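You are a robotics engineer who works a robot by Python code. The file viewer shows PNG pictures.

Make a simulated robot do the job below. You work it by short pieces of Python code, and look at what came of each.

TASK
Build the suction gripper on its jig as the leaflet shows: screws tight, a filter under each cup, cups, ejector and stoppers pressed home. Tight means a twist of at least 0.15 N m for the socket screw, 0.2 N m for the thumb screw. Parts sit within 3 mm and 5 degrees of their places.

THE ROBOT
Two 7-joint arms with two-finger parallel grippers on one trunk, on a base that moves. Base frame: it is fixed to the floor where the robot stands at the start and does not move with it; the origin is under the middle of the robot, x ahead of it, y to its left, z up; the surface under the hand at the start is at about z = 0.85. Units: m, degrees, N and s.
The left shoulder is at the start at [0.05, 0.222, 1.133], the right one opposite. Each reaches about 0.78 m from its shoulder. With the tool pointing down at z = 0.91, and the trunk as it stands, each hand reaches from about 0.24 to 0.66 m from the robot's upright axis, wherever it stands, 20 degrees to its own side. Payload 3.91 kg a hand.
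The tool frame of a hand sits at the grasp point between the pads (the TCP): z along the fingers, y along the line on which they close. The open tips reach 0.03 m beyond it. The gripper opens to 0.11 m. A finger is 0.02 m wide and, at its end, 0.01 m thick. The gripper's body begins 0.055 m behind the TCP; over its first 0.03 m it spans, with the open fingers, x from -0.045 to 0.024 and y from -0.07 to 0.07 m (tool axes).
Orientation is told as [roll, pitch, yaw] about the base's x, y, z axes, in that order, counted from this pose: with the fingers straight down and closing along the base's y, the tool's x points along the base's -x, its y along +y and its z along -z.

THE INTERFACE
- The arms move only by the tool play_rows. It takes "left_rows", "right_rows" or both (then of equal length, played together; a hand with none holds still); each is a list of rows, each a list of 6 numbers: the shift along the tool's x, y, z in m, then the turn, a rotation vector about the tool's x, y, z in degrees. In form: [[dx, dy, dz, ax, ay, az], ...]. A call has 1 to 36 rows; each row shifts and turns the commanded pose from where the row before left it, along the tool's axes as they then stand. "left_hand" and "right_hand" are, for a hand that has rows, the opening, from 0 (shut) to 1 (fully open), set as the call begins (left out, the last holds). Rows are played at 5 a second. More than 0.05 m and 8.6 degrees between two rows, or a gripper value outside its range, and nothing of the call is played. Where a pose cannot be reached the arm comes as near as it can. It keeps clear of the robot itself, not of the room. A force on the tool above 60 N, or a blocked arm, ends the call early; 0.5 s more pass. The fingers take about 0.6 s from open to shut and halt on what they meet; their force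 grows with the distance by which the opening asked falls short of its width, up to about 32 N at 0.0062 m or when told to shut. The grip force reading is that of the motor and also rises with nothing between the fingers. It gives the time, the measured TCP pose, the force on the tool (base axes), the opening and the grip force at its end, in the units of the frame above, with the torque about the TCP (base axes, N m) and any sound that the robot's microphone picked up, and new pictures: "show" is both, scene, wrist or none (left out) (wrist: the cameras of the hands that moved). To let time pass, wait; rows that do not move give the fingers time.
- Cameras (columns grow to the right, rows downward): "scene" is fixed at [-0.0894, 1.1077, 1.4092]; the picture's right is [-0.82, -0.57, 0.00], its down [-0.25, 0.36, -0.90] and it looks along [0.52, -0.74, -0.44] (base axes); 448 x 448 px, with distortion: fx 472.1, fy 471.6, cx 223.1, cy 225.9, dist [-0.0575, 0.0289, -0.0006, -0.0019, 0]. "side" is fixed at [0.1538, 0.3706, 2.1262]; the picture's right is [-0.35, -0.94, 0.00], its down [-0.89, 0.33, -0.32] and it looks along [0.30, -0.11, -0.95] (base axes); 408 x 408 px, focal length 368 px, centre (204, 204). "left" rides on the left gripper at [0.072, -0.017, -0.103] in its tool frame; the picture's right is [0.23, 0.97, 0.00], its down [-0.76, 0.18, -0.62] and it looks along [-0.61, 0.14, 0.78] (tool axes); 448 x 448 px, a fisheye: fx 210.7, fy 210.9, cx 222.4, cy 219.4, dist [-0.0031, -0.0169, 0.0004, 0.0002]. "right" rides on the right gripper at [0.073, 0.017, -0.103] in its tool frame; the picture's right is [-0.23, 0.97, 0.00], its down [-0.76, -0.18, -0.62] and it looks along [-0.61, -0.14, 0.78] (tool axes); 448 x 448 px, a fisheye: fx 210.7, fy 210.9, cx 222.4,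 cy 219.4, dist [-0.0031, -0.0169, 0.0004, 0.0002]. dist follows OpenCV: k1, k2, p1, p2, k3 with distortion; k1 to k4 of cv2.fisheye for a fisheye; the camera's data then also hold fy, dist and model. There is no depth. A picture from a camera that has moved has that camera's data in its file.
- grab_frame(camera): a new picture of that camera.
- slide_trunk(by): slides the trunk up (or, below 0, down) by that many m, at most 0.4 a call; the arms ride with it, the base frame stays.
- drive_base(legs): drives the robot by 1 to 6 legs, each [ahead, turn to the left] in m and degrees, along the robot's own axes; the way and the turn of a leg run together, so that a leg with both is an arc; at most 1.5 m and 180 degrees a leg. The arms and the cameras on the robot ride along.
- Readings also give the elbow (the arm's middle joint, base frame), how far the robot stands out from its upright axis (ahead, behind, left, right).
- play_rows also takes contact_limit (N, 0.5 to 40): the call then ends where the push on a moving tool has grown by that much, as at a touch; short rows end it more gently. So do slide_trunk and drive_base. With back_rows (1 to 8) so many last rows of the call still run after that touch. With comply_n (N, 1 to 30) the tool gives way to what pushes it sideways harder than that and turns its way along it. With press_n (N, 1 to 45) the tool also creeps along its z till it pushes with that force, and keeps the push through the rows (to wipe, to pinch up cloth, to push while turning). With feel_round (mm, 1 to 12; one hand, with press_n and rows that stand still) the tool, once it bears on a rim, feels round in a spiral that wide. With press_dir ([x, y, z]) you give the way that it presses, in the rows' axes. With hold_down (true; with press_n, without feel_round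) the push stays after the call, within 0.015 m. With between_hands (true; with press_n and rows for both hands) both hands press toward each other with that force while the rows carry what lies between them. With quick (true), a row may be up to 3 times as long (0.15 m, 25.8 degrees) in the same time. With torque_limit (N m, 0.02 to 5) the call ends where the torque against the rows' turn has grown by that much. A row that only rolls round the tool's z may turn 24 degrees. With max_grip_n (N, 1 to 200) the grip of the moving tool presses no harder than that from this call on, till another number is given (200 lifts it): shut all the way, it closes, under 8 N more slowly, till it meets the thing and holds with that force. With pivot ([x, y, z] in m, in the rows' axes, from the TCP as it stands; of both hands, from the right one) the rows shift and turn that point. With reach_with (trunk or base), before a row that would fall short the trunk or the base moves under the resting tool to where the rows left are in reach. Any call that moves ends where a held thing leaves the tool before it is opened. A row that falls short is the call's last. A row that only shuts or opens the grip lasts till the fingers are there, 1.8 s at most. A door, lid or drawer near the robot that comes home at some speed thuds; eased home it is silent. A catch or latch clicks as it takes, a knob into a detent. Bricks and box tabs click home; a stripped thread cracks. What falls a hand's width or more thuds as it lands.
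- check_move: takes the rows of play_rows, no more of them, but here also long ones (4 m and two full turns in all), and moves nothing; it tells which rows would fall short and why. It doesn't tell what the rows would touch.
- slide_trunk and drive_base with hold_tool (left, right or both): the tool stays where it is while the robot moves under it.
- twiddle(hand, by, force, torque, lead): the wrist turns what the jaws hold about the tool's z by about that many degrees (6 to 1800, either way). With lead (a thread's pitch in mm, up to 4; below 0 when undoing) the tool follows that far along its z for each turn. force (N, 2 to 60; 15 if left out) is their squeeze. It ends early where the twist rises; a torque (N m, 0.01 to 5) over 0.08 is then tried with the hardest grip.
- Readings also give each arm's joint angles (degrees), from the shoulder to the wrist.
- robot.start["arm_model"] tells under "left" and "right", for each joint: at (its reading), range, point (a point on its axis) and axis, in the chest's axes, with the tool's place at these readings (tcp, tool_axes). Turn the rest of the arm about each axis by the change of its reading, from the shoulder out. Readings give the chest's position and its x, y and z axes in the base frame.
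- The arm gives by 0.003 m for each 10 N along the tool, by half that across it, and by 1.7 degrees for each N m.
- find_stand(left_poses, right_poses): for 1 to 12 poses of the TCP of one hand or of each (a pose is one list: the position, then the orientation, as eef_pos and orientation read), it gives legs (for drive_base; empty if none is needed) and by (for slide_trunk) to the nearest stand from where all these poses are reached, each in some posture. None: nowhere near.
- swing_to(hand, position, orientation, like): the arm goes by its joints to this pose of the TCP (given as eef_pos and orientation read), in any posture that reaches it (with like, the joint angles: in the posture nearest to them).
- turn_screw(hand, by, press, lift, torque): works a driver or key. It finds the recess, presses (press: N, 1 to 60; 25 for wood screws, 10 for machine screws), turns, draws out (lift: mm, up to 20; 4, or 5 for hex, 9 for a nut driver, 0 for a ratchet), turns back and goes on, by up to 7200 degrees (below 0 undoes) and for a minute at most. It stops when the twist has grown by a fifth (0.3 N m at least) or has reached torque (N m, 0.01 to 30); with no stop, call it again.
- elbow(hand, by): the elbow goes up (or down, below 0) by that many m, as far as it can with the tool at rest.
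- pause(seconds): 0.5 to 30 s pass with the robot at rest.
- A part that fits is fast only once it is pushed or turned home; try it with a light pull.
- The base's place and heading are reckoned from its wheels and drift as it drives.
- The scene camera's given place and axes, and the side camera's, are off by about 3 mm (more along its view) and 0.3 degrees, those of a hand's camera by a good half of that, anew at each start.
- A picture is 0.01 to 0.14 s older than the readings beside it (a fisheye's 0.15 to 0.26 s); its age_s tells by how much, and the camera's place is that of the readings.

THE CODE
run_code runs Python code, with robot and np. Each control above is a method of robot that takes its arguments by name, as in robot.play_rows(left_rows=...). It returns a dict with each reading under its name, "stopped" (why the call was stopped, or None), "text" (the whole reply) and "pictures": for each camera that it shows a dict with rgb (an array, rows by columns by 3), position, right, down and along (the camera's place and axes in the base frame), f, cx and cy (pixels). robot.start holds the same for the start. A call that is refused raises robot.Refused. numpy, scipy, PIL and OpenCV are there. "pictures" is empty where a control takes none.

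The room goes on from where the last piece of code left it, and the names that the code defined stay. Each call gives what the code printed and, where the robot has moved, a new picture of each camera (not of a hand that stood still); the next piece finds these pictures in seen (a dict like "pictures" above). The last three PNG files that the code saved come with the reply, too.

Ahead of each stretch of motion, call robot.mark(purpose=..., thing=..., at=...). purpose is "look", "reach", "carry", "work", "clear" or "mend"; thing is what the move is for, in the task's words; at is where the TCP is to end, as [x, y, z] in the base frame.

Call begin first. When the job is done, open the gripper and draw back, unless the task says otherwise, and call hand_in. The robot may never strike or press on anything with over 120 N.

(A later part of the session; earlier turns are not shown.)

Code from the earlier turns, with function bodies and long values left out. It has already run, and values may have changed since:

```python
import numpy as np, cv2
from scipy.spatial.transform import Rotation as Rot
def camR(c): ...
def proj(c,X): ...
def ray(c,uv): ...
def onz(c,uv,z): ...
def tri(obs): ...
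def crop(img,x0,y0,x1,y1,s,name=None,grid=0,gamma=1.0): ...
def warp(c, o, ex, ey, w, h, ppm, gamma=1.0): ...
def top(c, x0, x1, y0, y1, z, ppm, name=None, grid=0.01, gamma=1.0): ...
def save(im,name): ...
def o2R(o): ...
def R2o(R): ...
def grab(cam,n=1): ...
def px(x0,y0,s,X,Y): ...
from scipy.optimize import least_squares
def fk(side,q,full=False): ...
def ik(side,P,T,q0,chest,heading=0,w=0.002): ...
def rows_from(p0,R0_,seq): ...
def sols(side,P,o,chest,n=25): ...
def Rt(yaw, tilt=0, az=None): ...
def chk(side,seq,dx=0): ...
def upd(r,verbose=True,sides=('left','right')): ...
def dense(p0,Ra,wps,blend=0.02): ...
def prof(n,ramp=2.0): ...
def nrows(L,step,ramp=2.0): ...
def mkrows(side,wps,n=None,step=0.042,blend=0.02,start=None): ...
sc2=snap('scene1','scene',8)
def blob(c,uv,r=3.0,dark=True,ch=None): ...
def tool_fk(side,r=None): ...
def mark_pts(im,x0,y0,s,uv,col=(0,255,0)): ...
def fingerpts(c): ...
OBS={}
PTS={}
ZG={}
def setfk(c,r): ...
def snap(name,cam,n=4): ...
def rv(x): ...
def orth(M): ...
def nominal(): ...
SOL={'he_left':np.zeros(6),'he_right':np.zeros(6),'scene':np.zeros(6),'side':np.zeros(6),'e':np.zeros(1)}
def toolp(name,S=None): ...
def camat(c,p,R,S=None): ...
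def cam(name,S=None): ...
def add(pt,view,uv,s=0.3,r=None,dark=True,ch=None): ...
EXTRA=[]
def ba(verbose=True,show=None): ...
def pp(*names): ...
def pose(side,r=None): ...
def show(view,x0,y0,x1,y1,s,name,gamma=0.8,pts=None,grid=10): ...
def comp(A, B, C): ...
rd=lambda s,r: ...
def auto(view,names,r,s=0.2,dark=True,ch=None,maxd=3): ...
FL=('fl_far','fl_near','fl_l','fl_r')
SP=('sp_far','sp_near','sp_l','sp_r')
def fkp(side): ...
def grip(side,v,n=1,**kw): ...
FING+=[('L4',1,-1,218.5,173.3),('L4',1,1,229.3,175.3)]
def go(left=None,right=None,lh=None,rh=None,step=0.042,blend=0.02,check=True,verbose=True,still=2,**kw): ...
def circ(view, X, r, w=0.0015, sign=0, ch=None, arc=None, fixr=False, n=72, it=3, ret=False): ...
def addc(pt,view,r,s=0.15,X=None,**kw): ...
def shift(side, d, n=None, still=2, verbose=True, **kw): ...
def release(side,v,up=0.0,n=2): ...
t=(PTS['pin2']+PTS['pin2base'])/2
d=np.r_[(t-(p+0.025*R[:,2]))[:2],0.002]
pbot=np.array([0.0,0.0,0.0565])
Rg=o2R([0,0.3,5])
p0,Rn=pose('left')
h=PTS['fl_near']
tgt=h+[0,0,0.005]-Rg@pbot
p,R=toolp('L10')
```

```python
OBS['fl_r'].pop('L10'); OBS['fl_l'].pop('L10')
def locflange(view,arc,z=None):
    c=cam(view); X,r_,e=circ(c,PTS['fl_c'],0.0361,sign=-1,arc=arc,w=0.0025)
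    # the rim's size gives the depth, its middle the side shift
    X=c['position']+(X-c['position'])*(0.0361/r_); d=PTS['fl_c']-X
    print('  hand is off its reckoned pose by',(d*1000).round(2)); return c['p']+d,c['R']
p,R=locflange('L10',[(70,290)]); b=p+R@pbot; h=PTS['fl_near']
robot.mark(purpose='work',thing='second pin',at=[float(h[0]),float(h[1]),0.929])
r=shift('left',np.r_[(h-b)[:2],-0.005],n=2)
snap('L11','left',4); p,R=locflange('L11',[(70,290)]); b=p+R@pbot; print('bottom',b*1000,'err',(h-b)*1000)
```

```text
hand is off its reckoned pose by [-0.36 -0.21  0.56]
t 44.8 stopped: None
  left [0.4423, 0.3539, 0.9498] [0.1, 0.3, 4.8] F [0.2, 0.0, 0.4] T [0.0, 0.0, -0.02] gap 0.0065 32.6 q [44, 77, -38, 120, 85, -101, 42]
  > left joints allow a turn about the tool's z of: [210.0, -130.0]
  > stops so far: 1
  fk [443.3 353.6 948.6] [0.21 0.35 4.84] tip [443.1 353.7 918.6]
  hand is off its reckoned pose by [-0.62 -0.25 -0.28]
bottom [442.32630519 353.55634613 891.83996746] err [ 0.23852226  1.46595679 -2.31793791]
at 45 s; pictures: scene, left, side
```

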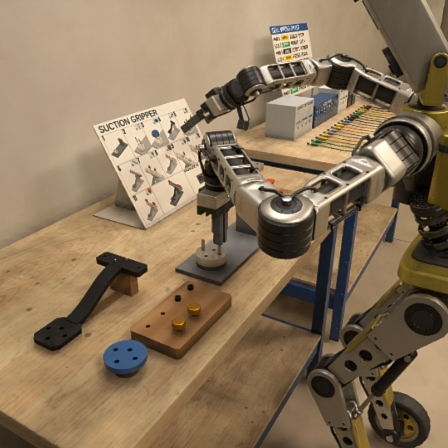

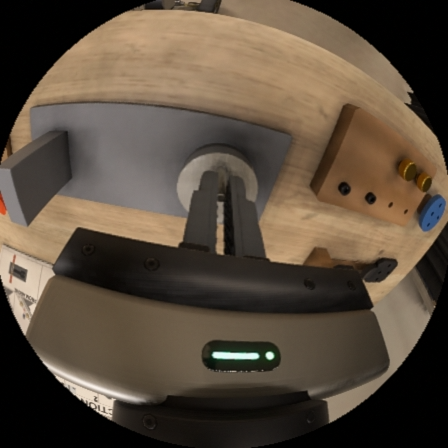

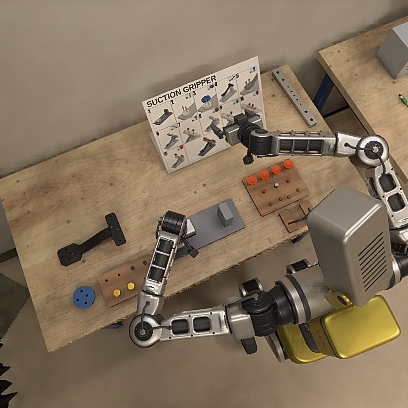

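```python
def trows(side,steps):
    R=pose(side)[1]; return [[float(x) for x in np.r_[R.T@np.array(s,float),0,0,0]] for s in steps]
r=upd(robot.play_rows(left_rows=trows('left',[[0.0002,0.001,0]]+[[0,0,0]]*9),press_n=7),True,('left',)); fkp('left')
print('bottom',(pose('left')[0]+pose('left')[1]@pbot)*1000)
```

```text
t 47.0 stopped: None
  left [0.4431, 0.3547, 0.9496] [-0.1, 0.3, 4.9] F [-1.1, -1.2, 6.2] T [-0.08, 0.02, 0.06] gap 0.0065 32.0 q [43, 77, -37, 120, 85, -100, 42]
  > left joints allow a turn about the tool's z of: [210.0, -130.0]
  > stops so far: 1
  fk [442.9 354.6 948.1] [0.03 0.38 4.92] tip [442.7 354.6 918.1]
bottom [442.53447834 354.57325232 891.63308648]
at 47 s; pictures: scene, side
```

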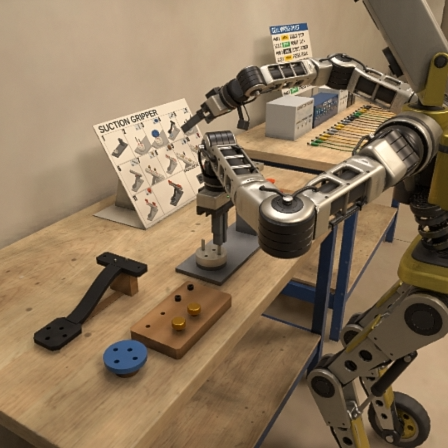

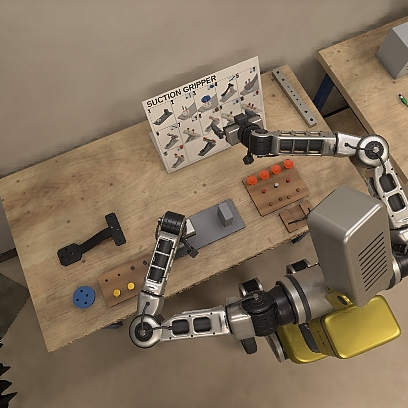

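```python
r=upd(robot.play_rows(left_rows=[[0]*6]*2,press_n=9,feel_round=2.5),True,('left',)); fkp('left')
print('bottom',(pose('left')[0]+pose('left')[1]@pbot)*1000)
snap('L12','left',4); p,R=locflange('L12',[(70,290)]); print(p*1000)
snap('tmp','scene',6); show('tmp',180,210,240,275,12,'b.png')
```

```text
t 50.9 stopped: stopped in row 2 (left hand): it sank and bears again, or is held from two sides; the commanded pose is now the measured one
  left [0.4412, 0.3541, 0.932] [1.1, -1.0, 4.9] F [-0.7, -0.3, 0.3] T [-0.03, 0.0, 0.02] gap 0.0065 31.8 q [41, 78, -39, 121, 82, -97, 42]
  > left joints allow a turn about the tool's z of: [210.0, -130.0]
  > the left tool went since the first touch: [-0.0011, 0.0007, -0.018]
  > stops so far: 1
  > stopped in row 2 (left hand): it sank and bears again, or is held from two sides; the commanded pose is now the measured one
  fk [442.3 355.8 930.7] [ 1.12 -0.93  4.89] tip [442.7 356.5 900.7]
bottom [443.08132262 357.02186039 874.21160571]
  hand is off its reckoned pose by [-0.73 -1.42  0.08]
[441.53632721 354.42527512 930.77657462]
at 51 s; pictures: scene, left, side, b.png
```

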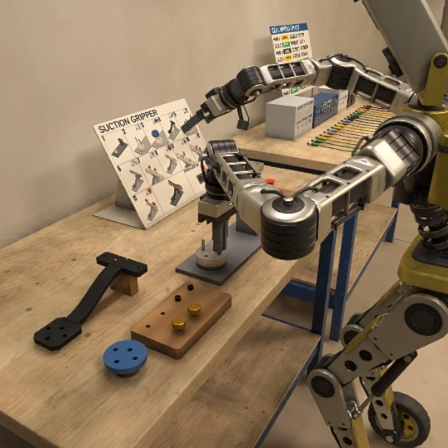

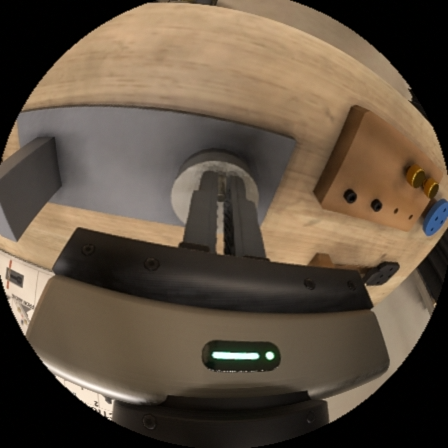

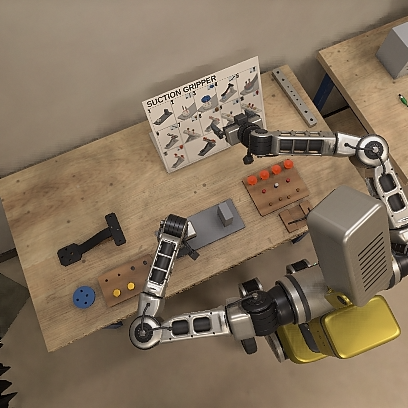

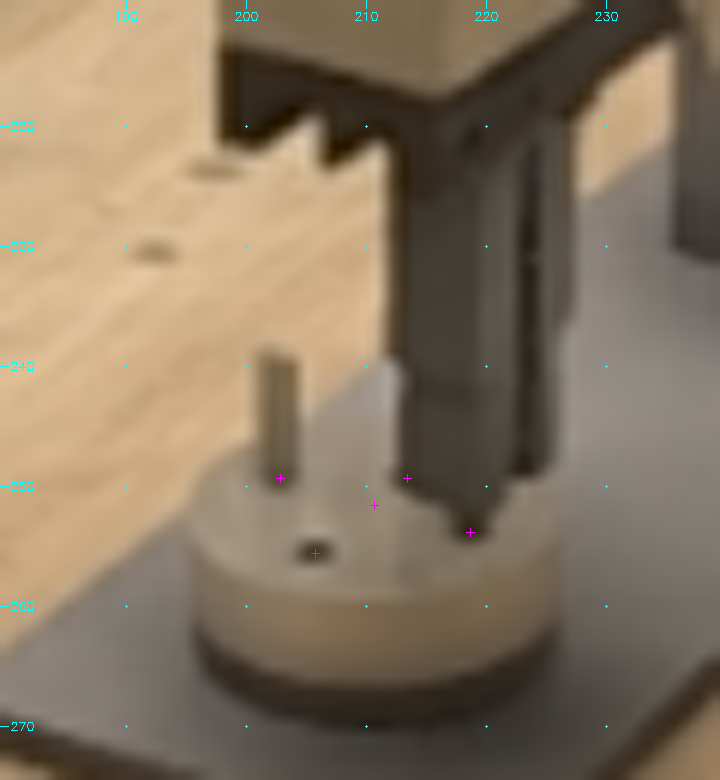

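```python
p0,_=pose('left')
robot.mark(purpose='clear',thing='second pin',at=[float(p0[0]),float(p0[1]),0.97])
release('left',0.8,n=1)
t=(PTS['sp_far']+PTS['sp_near'])/2; print(t, np.degrees(np.arctan2(*(PTS['sp_far']-PTS['sp_near'])[1::-1])),np.degrees(np.arctan2(*(PTS['fl_far']-PTS['fl_near'])[1::-1])))
robot.mark(purpose='reach',thing='blue spacer',at=[float(t[0]),float(t[1]),0.905])
r=go(left=[([p0[0],p0[1],0.99],Rt(5)),([t[0],t[1]-0.02,0.975],Rt(5)),([t[0],t[1],0.93],Rt(5))],step=0.038,blend=0.012)
c=snap('L13','left',4); show('L13',140,100,310,240,7,'a.png')
snap('scene3','scene',6); show('scene3',180,225,240,275,12,'b.png')
crop(sc2,95,330,155,385,14,'c.png',10)
```

```text
t 51.7 stopped: None
  left [0.4413, 0.3564, 0.9306] [1.1, -0.9, 4.9] F [0.6, 0.1, -0.9] T [0.02, -0.01, 0.02] gap 0.0876 0.1 q [40, 78, -39, 121, 82, -97, 42]
  > left joints allow a turn about the tool's z of: [210.0, -130.0]
  > stops so far: 1
[0.38426431 0.70699544 0.88171306] 4.508497775022029 4.667123837734066
t 55.0 stopped: None
  left [0.3844, 0.7057, 0.9305] [0.0, 0.0, 5.3] F [-1.0, 0.5, -0.3] T [0.05, 0.01, 0.02] gap 0.0876 0.0 q [36, 89, -38, 53, 91, -88, -31]
  > left joints allow a turn about the tool's z of: [140.0, -200.0]
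  > stops so far: 1
  fk [384.7 706.5 929.9] [-0.04 -0.1   5.2 ] tip [384.7 706.5 899.9]
at 55 s; pictures: scene, left, side, a.png, b.png, c.png
```

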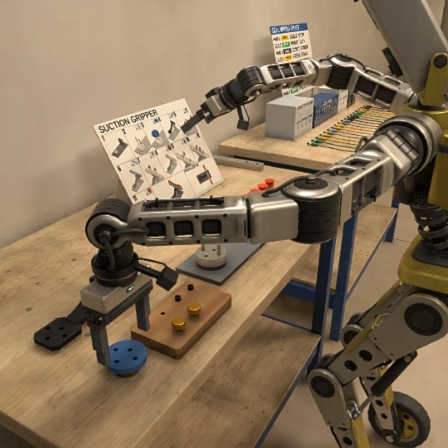

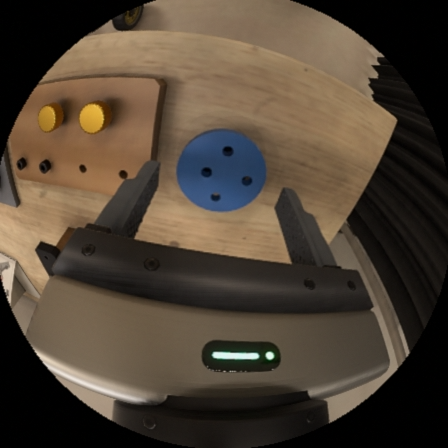

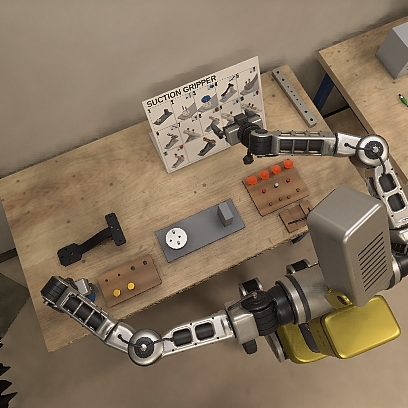

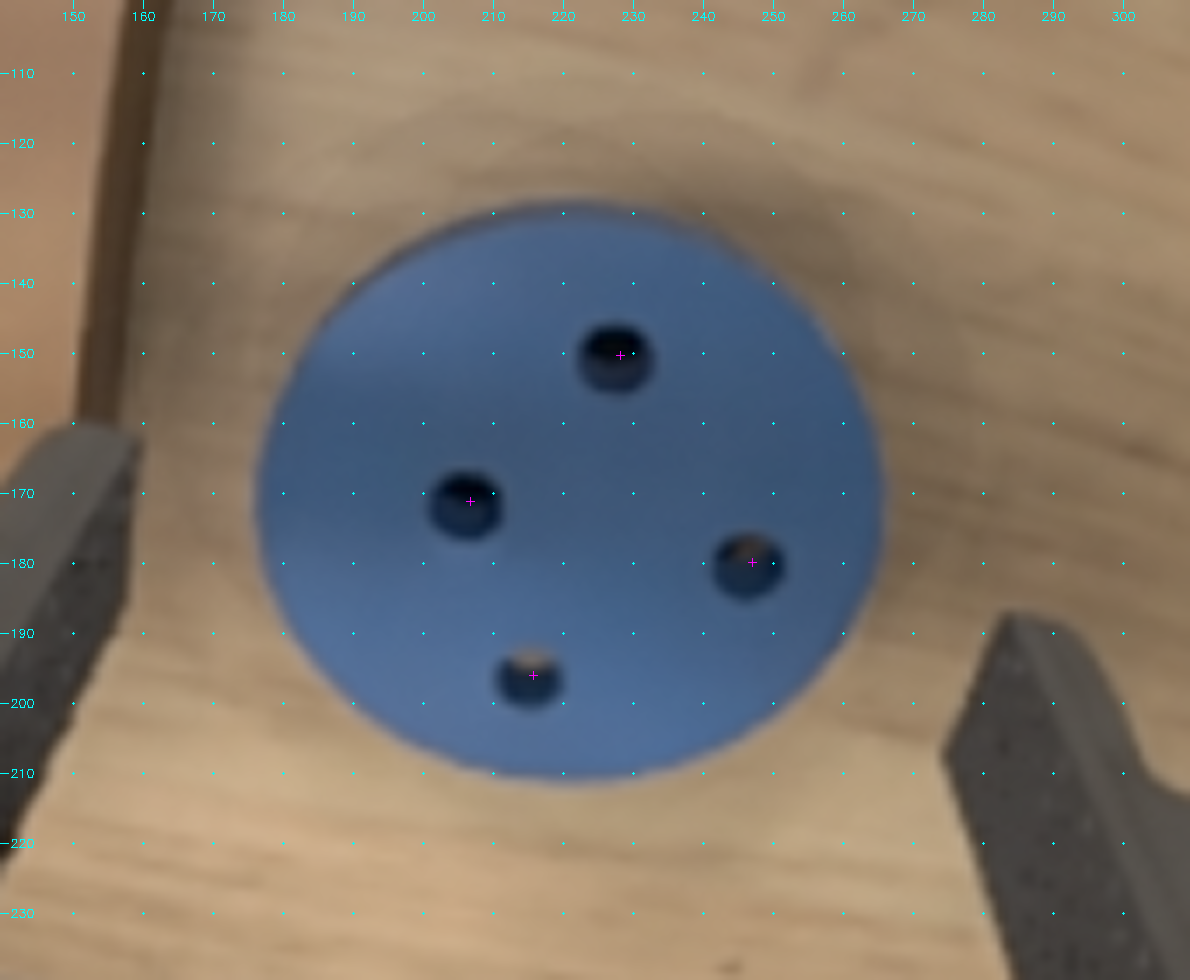

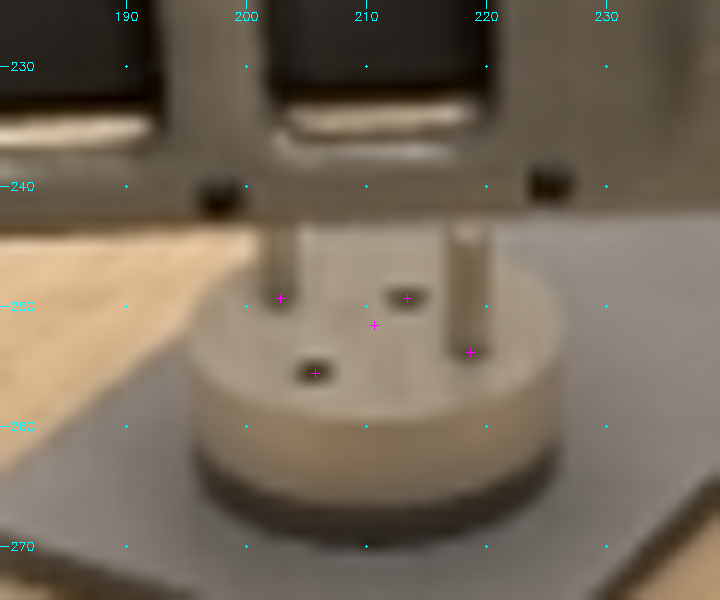

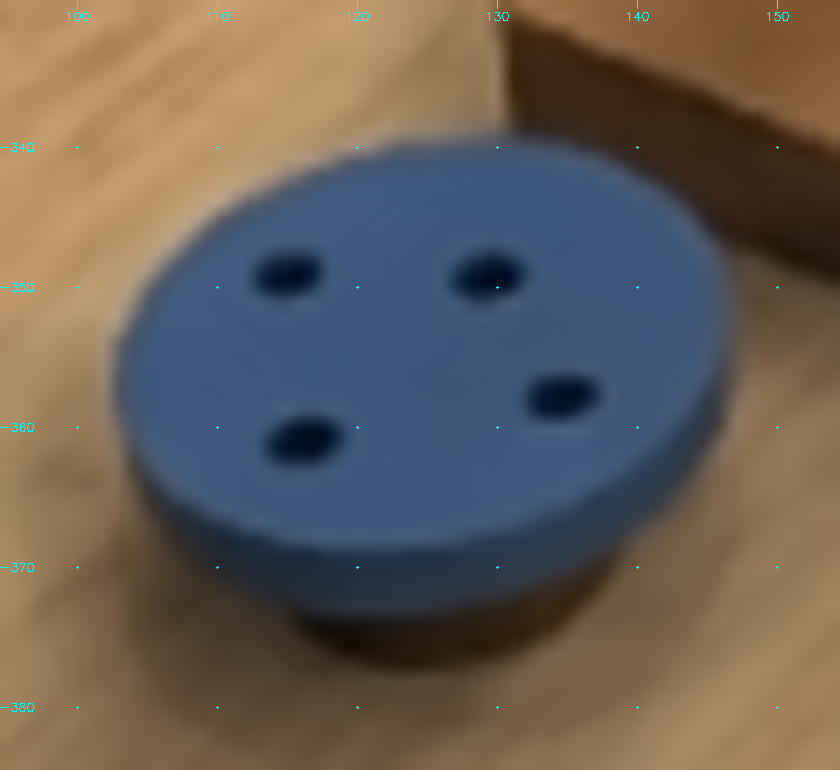

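```python
BL=[-0.5,0,1.0]
for k in SP: addc(k,'L13',0.0044,sign=1,ch=BL,w=0.0018)
PTS['sp_c']=(PTS['sp_far']+PTS['sp_near'])/2; ZG['sp_c']='sp'
addc('sp_c','L13',0.036,sign=-1,ch=[-1,0,1],w=0.002,arc=[(-100,110)])
addc('sp_c','L9',0.036,sign=-1,ch=[-1,0,1],w=0.002,arc=[(-30,150)],s=0.25)
EXTRA.append(lambda P,S:((P['sp_far']+P['sp_near'])/2-P['sp_c'])[:2]/0.0002)
FING+=[('L13',1,-1,160,162.3),('L13',-1,-1,158,184.6),('L13',1,1,283,187.2),('L13',-1,1,273.8,207.2)]
ba(show=['L13']); pp('sp'); p,R=toolp('L13'); t=PTS['sp_c']
d=np.r_[(t-(p+0.027*R[:,2]))[:2],t[2]-0.0093+0.03-p[2]]; print(d)
r=shift('left',d,n=4,still=1)
r=grip('left',0.0,3); fkp('left')
c=snap('L14','left',4); show('L14',140,100,310,240,7,'a.png')
```

```text
L13 sp_far [406.  708.4 881.7] moved [ 0.84 -0.21] r 4.04 e 0.06
   L13 sp_near [364.2 705.1 881.7] moved [ 0.84 -0.26] r 3.99 e 0.04
   L13 sp_l [383.3 727.8 881.7] moved [ 0.84 -0.19] r 4.25 e 0.06
   L13 sp_r [386.  694.9 881.7] moved [ 0.81 -0.16] r 4.23 e 0.07
   L13 sp_c [385.1 706.7 881.7] moved [ 0.81 -0.28] r 35.83 e 0.07
   L9 sp_c [384.3 706.9 881.7] moved [ 0.03 -0.05] r 35.86 e 0.06
  L13 rms 0.02 d [-0.5   0.11 -0.1   0.    0.01 -0.  ] []
  fing L13 1 -1 [ 0.09 -0.45]
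  fing L13 -1 -1 [0.17 1.83]
  fing L13 1 1 [-0.01 -0.45]
  fing L13 -1 1 [-0.2   1.03]
he_left [-0.84  0.94  1.68 -2.63 -1.49  5.66]
he_right [-1.78 -1.04  0.32  1.58 -1.83  2.39]
scene [-5.53  3.42  2.24  2.01 -2.2  -5.08]
side [-0.06  0.03  0.01 -0.22  1.96 -3.32]
e [0.94]
b_0 [-1.87  0.46  0.82]
sp_far [405.8 708.7 881.4]
sp_near [364.1 705.4 881.4]
sp_l [383.2 728.  881.4]
sp_r [385.9 695.1 881.4]
sp_c [384.9 707.  881.4]
[ 0.00074013  0.00042216 -0.02773987]
t 56.1 stopped: None
  left [0.3852, 0.7073, 0.9041] [0.0, 0.0, 5.3] F [1.4, 0.7, -0.2] T [0.0, 0.01, 0.02] gap 0.0876 0.1 q [34, 88, -40, 52, 92, -84, -32]
  > left joints allow a turn about the tool's z of: [140.0, -200.0]
  > stops so far: 1
  fk [385.1 707.4 902.4] [-0.05  0.    5.28] tip [385.1 707.3 872.4]
t 57.1 stopped: None
  left [0.3852, 0.7074, 0.9041] [0.0, 0.0, 5.3] F [0.7, 0.3, 0.2] T [-0.03, 0.05, 0.01] gap 0.0712 32.3 q [34, 88, -40, 52, 92, -84, -32]
  > left joints allow a turn about the tool's z of: [140.0, -200.0]
  > stops so far: 1
  fk [384.6 708.  902.4] [0.05 0.05 5.37] tip [384.6 708.1 872.4]
at 57 s; pictures: scene, left, side, a.png
```

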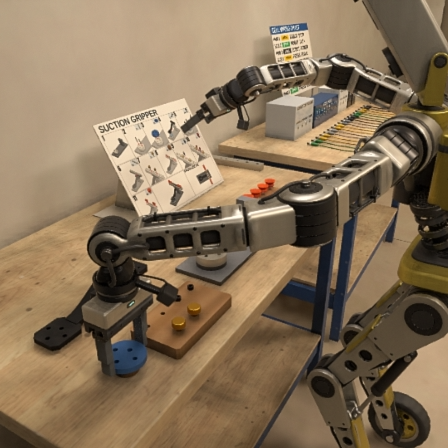

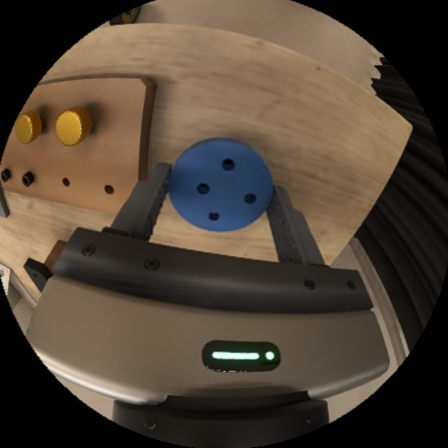

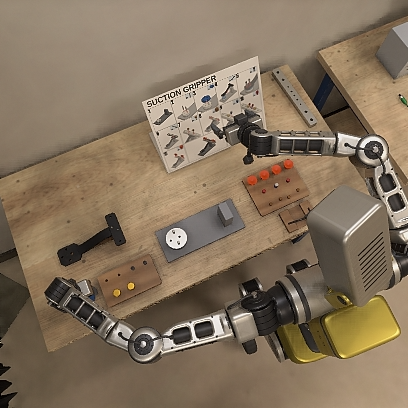

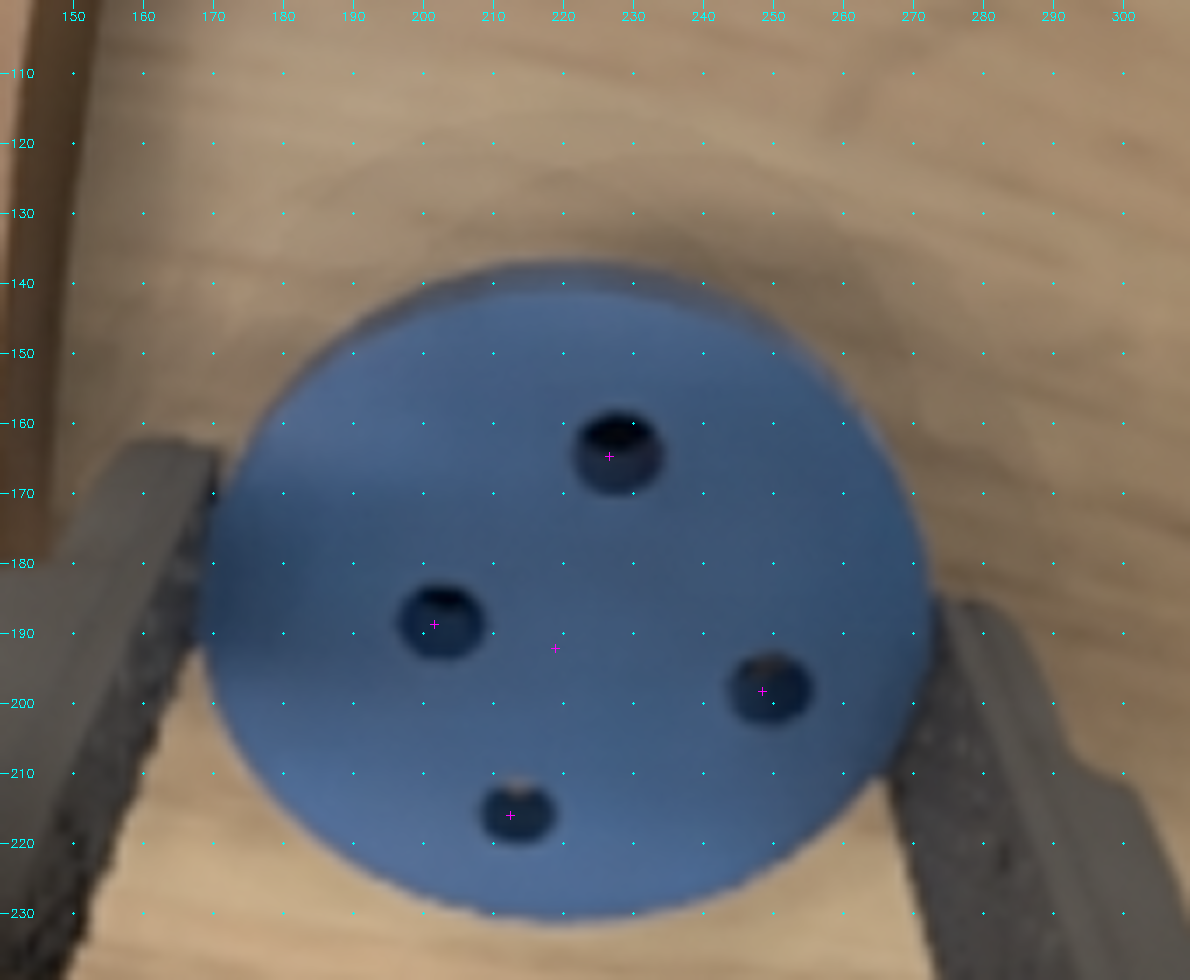

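```python
def fitrigid(c,model,uv,X0,yaw0=0,tilt=False):
    # model: n x 3 points (level); returns origin, rotation
    model=np.asarray(model,float)
    def Rm(x): return rv([x[4],x[5],0])@rv([0,0,x[3]]) if tilt else rv([0,0,x[3]])
    def f(x): return np.r_[(proj(c,x[:3]+model@Rm(x).T)-uv).ravel(),(x[4:]/0.02*0.1 if tilt else [])]
    s=least_squares(f,np.r_[X0,np.radians(yaw0),[0,0] if tilt else []],x_scale=1e-3)
    return s.x[:3],Rm(s.x),np.sqrt((s.fun**2).mean())
HM=np.array([[0.021,0,0],[-0.021,0,0],[0,0.0210,0],[0,-0.012,0]])
fc=PTS['fl_c']; fy=np.degrees(np.arctan2(*(PTS['fl_far']-PTS['fl_near'])[1::-1]))
print([(rv([0,0,-np.radians(fy)])@(PTS[k]-fc)*1000).round(2) for k in FL],fy)
print([(rv([0,0,-np.radians(4.55)])@(PTS[k]-PTS['sp_c'])*1000).round(2) for k in SP])
c=cam('L14'); uv=np.array([proj(c,circ(c,PTS[k]+[0,0.0007,0],0.0041,sign=1,ch=BL,w=0.0018)[0])[0] for k in SP])
X,Rm,e=fitrigid(c,HM,uv,PTS['sp_c'],5); print(X*1000,Rot.from_matrix(Rm).as_euler('xyz',degrees=True),e)
print(circ(c,X,0.036,sign=-1,ch=[-1,0,1],w=0.002,arc=[(-70,70)]))
INH=(c['R'].T@(X-c['p']),c['R'].T@Rm); print(INH[0]*1000,R2o(INH[1].T))
def toolfor(X,yaw,inh=None):
    inh=inh or INH; Ro=rv([0,0,np.radians(yaw)]); R=Ro@inh[1].T; return np.asarray(X)-R@inh[0],R
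tp,tR=toolfor(fc+[0,0,0.027+0.010+0.008],fy); print(tp,R2o(tR))
```

```text
[array([21.09,  0.03, -0.  ]), array([-21.07,   0.03,   0.03]), array([-0.07, 21.16,  0.04]), array([ 1.000e-02, -1.207e+01,  0.000e+00])] 4.589245198347748
[array([2.091e+01, 2.000e-02, 1.000e-02]), array([-2.09e+01,  4.00e-02,  1.00e-02]), array([-1.200e-01,  2.106e+01,  1.000e-02]), array([-1.000e-02, -1.192e+01, -2.000e-02])]
[384.72372975 707.8581697  881.20060162] [0.         0.         4.68195753] 0.081197132778327
(array([0.38454743, 0.7078244 , 0.8812006 ]), np.float64(0.035865717454240456), 0.053209873627468846)
[-0.13974361 -0.21633921 21.1933555 ] [0.05031694 0.05482755 0.68624725]
[0.46393844 0.35709188 0.95517259] [0.05031694 0.05482755 5.27549245]
at 57 s; pictures: none, as the robot has not moved
```

```python
p0,Rn=pose('left')
robot.mark(purpose='carry',thing='blue spacer',at=[float(tp[0]),float(tp[1]),0.92])
r=go(left=[(p0+[0,0,0.075],Rn),(tp+[0,0.02,0.03],tR),(tp,tR)],step=0.038,blend=0.012)
c=snap('L15','left',4); show('L15',140,100,310,240,7,'a.png',pts=FL)
snap('tmp','scene',6); show('tmp',175,205,250,280,12,'b.png')
```

```text
t 60.4 stopped: None
  left [0.4585, 0.3544, 0.9581] [0.2, 0.1, 4.9] F [-0.7, 0.9, -0.2] T [0.01, 0.0, 0.0] gap 0.0712 31.8 q [46, 74, -37, 116, 84, -104, 41]
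  > left joints allow a turn about the tool's z of: [210.0, -130.0]
  > stops so far: 1
  fk [458.5 355.4 957.1] [ 0.11 -0.    4.81] tip [458.5 355.4 927.1]
at 60 s; pictures: scene, left, side, a.png, b.png
```

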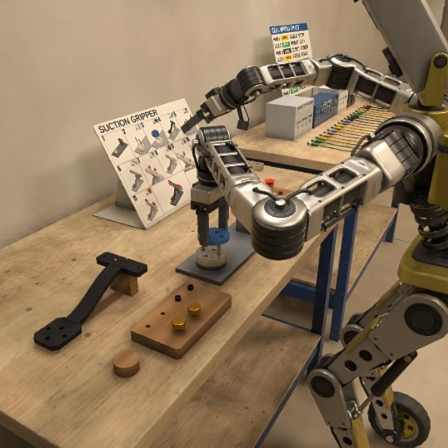

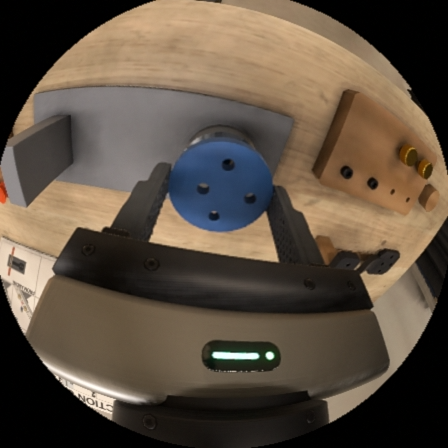

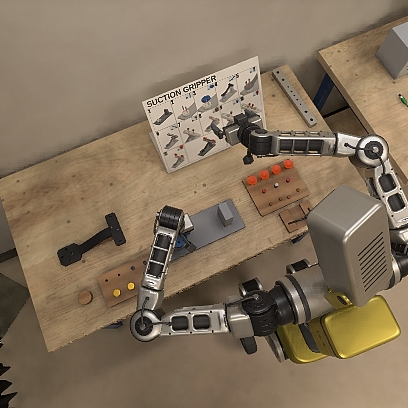

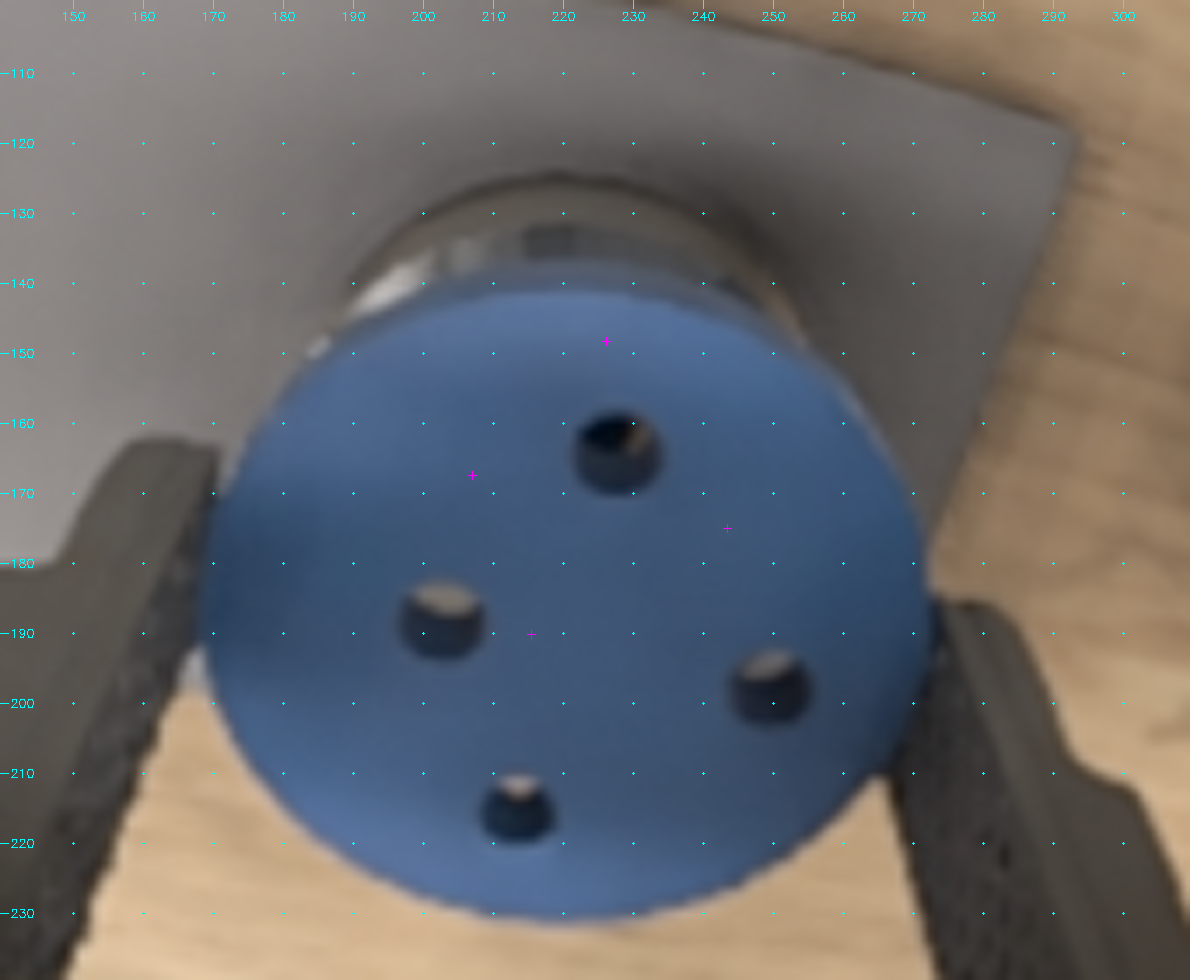

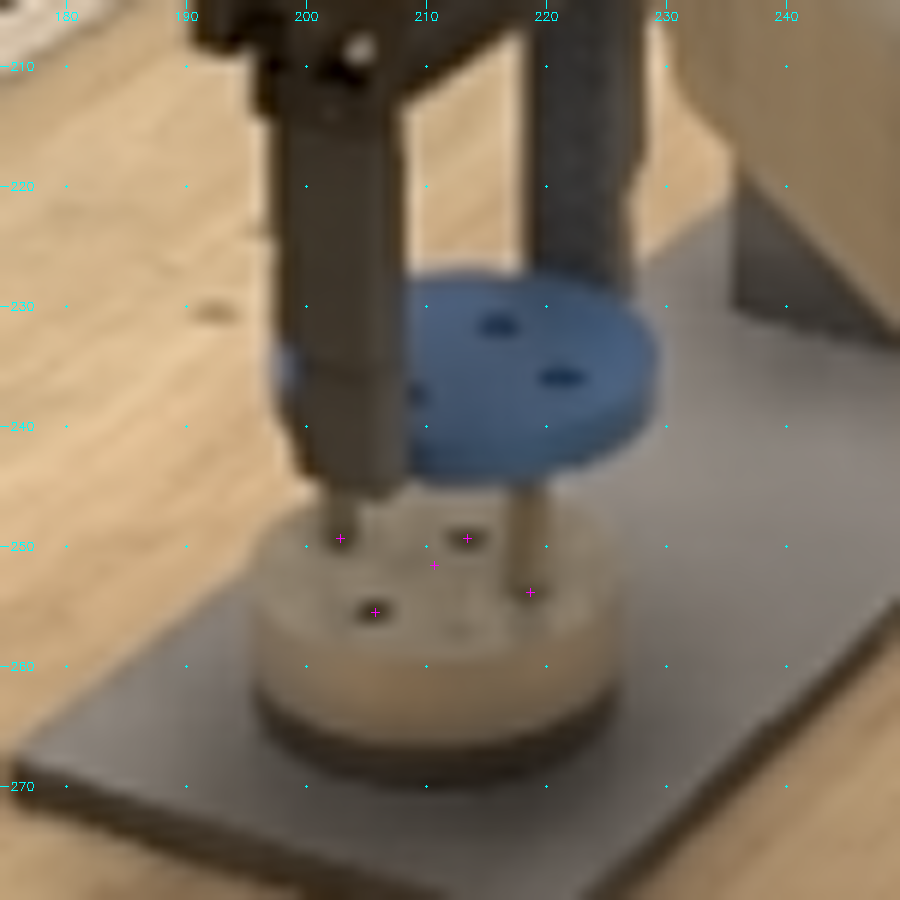

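```python
tp2,_=toolfor(fc+[0,0,0.027+0.010+0.0035],fy)
r=go(left=[(tp2,tR)],step=0.006)
c=snap('L16','left',4); c=cam('L16'); X=c['p']+c['R']@INH[0]; print('spacer',X*1000,'flange',fc*1000,'yaw',Rot.from_matrix(c['R']@INH[1]).as_euler('xyz',degrees=True))
print(circ(c,fc,0.0361,sign=0,arc=[(135,225)],w=0.002,fixr=True))
show('L16',170,110,280,230,9,'a.png',pts=list(FL)+[PTS['fl_near']+[0,0,0.027],PTS['fl_far']+[0,0,0.027],fc+[-0.0361,0,0]])
```

```text
t 61.5 stopped: None
  left [0.4666, 0.3582, 0.9502] [0.1, 0.1, 5.5] F [-0.4, 0.3, -1.0] T [-0.02, -0.02, -0.02] gap 0.0712 31.8 q [46, 72, -38, 114, 82, -104, 40]
  > left joints allow a turn about the tool's z of: [210.0, -130.0]
  > stops so far: 1
  fk [466.3 358.7 948.9] [0.15 0.04 5.39] tip [466.3 358.8 918.9]
spacer [466.45009162 358.57210157 927.69253395] flange [464.07557206 356.90597111 888.97892396] yaw [ 0.10275893 -0.01596256  4.69981437]
(array([0.4646451 , 0.35749847, 0.88897892]), 0.0361, 0.06748020657391789)
at 62 s; pictures: scene, left, side, a.png
```

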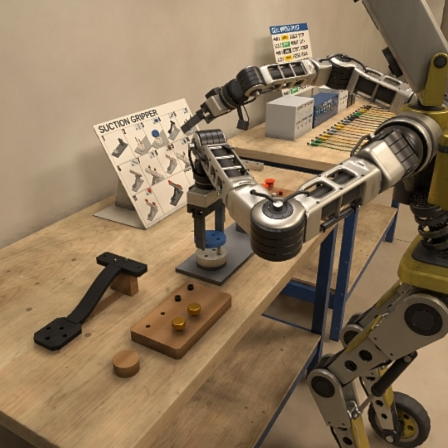

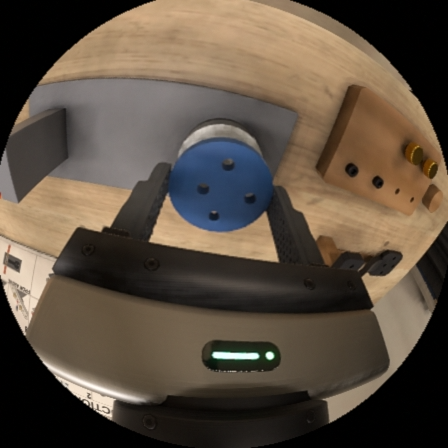

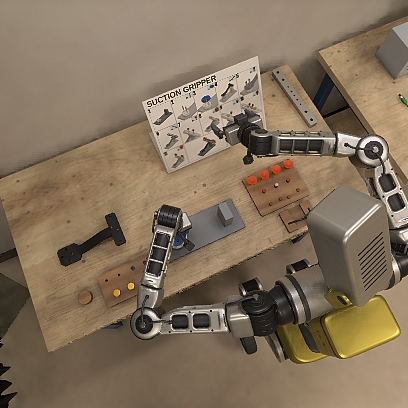

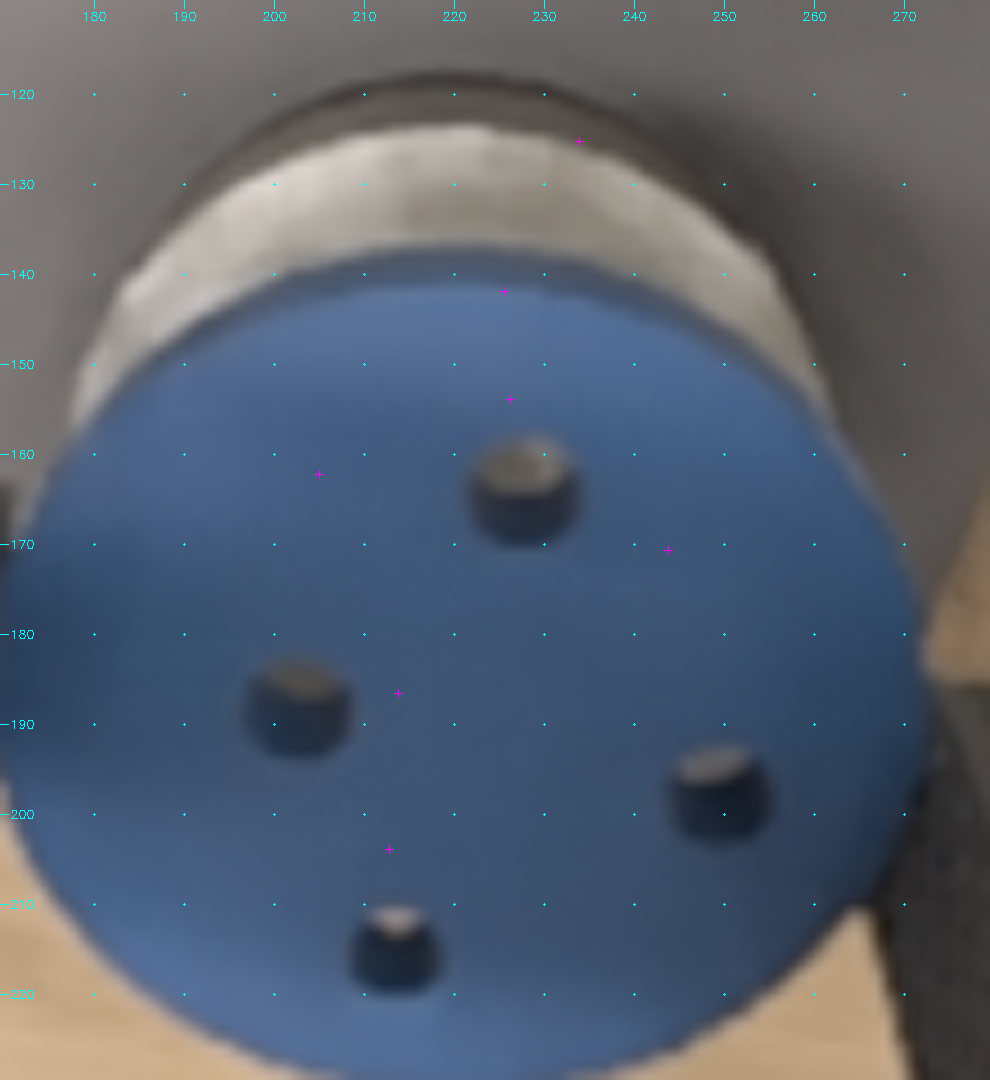

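```python
robot.mark(purpose='work',thing='blue spacer',at=[float(tp[0]),float(tp[1]),0.92])
r=shift('left',[-0.0015,-0.0009,0],n=1,still=0)
r=upd(robot.play_rows(left_rows=[[0]*6]*10,press_n=5),True,('left',)); fkp('left')
p,R=pose('left'); print('spacer top',(p+R@INH[0])*1000)
```

```text
t 62.2 stopped: None
  left [0.4649, 0.3571, 0.9495] [0.0, 0.1, 5.4] F [-0.1, 0.8, -1.2] T [0.0, 0.03, 0.03] gap 0.0712 31.8 q [46, 73, -38, 115, 83, -104, 41]
  > left joints allow a turn about the tool's z of: [210.0, -130.0]
  > stops so far: 1
  fk [465.  357.6 949.3] [0.16 0.   5.37] tip [465.  357.7 919.3]
t 64.5 stopped: None
  left [0.4638, 0.357, 0.9308] [0.0, 0.1, 5.5] F [0.0, -0.5, -1.1] T [-0.01, -0.04, 0.04] gap 0.0712 32.2 q [43, 73, -39, 115, 81, -100, 40]
  > left joints allow a turn about the tool's z of: [210.0, -130.0]
  > stops so far: 1
  fk [465.  357.8 928.8] [0.12 0.17 5.43] tip [464.9 357.8 898.8]
spacer top [465.08750198 357.58741952 907.60930699]
at 65 s; pictures: scene, left, side
```

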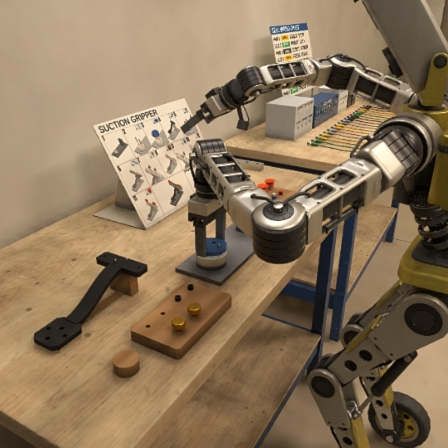

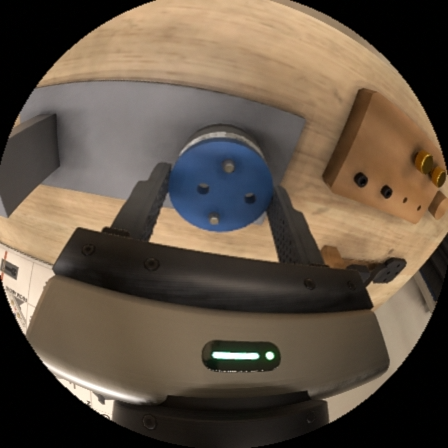

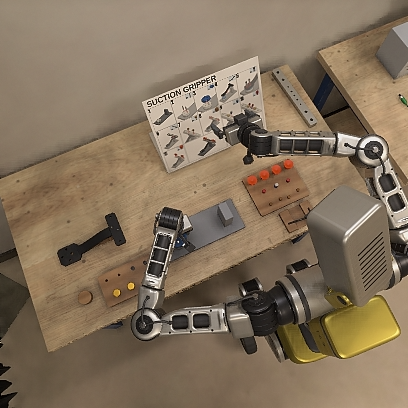

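```python
r=upd(robot.play_rows(left_rows=trows('left',[[0,0,-0.004]]*2+[[0,0,-0.002]]*3),contact_limit=4),True,('left',)); fkp('left')
p,R=pose('left'); print('spacer top',(p+R@INH[0])*1000)
pc=(PTS['arm_far']+PTS['arm_near'])/2; tc=(PTS['T_far']+PTS['T_near'])/2; print(pc,tc)
u=(tc-pc)*[1,1,0]; Larm=np.linalg.norm(u); u/=Larm; v=np.array([-u[1],u[0],0]); print(Larm,u,v)
# side elevations of the neck's two flanks, from the scene camera
ims=[]
for off in (-0.014,0.014):
    o=pc+v*off-u*0.05; o[2]=0.94
    im=warp(cam('scene1'),o,u,[0,0,-1],1120,400,4000,0.6).copy()
    for a in range(0,28):
        for b in range(0,10): cv2.circle(im,(a*40,b*40),1,(0,255,255),-1)
        if a%2==1: cv2.putText(im,str(a*10-50),(a*40-10,12),0,0.4,(0,255,255),1)
    for b in range(1,10): cv2.putText(im,str(940-b*10),(0,b*40+4),0,0.4,(0,255,255),1)
    ims.append(im)
save(np.vstack(ims),'a.png')
top(cam('side0'),0.49,0.63,0.5,0.79,0.895,4500,'b.png',0.01,0.6)
```

```text
t 66.1 stopped: stopped in row 5 (left hand): the force on the tool changed by as much as was asked; the commanded pose now lies on the row's line, as far along as the tool got
  left [0.4647, 0.3572, 0.9217] [0.0, 0.0, 5.5] F [-0.1, 0.3, 1.2] T [-0.03, 0.0, -0.01] gap 0.0712 32.4 q [42, 73, -39, 115, 80, -99, 40]
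  > left joints allow a turn about the tool's z of: [210.0, -130.0]
  > stops so far: 1
  > stopped in row 5 (left hand): the force on the tool changed by as much as was asked; the commanded pose now lies on the row's line, as far along as the tool got
  fk [464.9 358.  920.4] [ 0.06 -0.01  5.41] tip [464.9 358.  890.4]
spacer top [465.02729056 357.7921674  899.18766604]
[0.54430369 0.72501854 0.8658799 ] [0.55953114 0.54004184 0.92054051]
0.18560241081574744 [ 0.08204338 -0.99662876  0.        ] [0.99662876 0.08204338 0.        ]
at 66 s; pictures: scene, left, side, a.png, b.png
```

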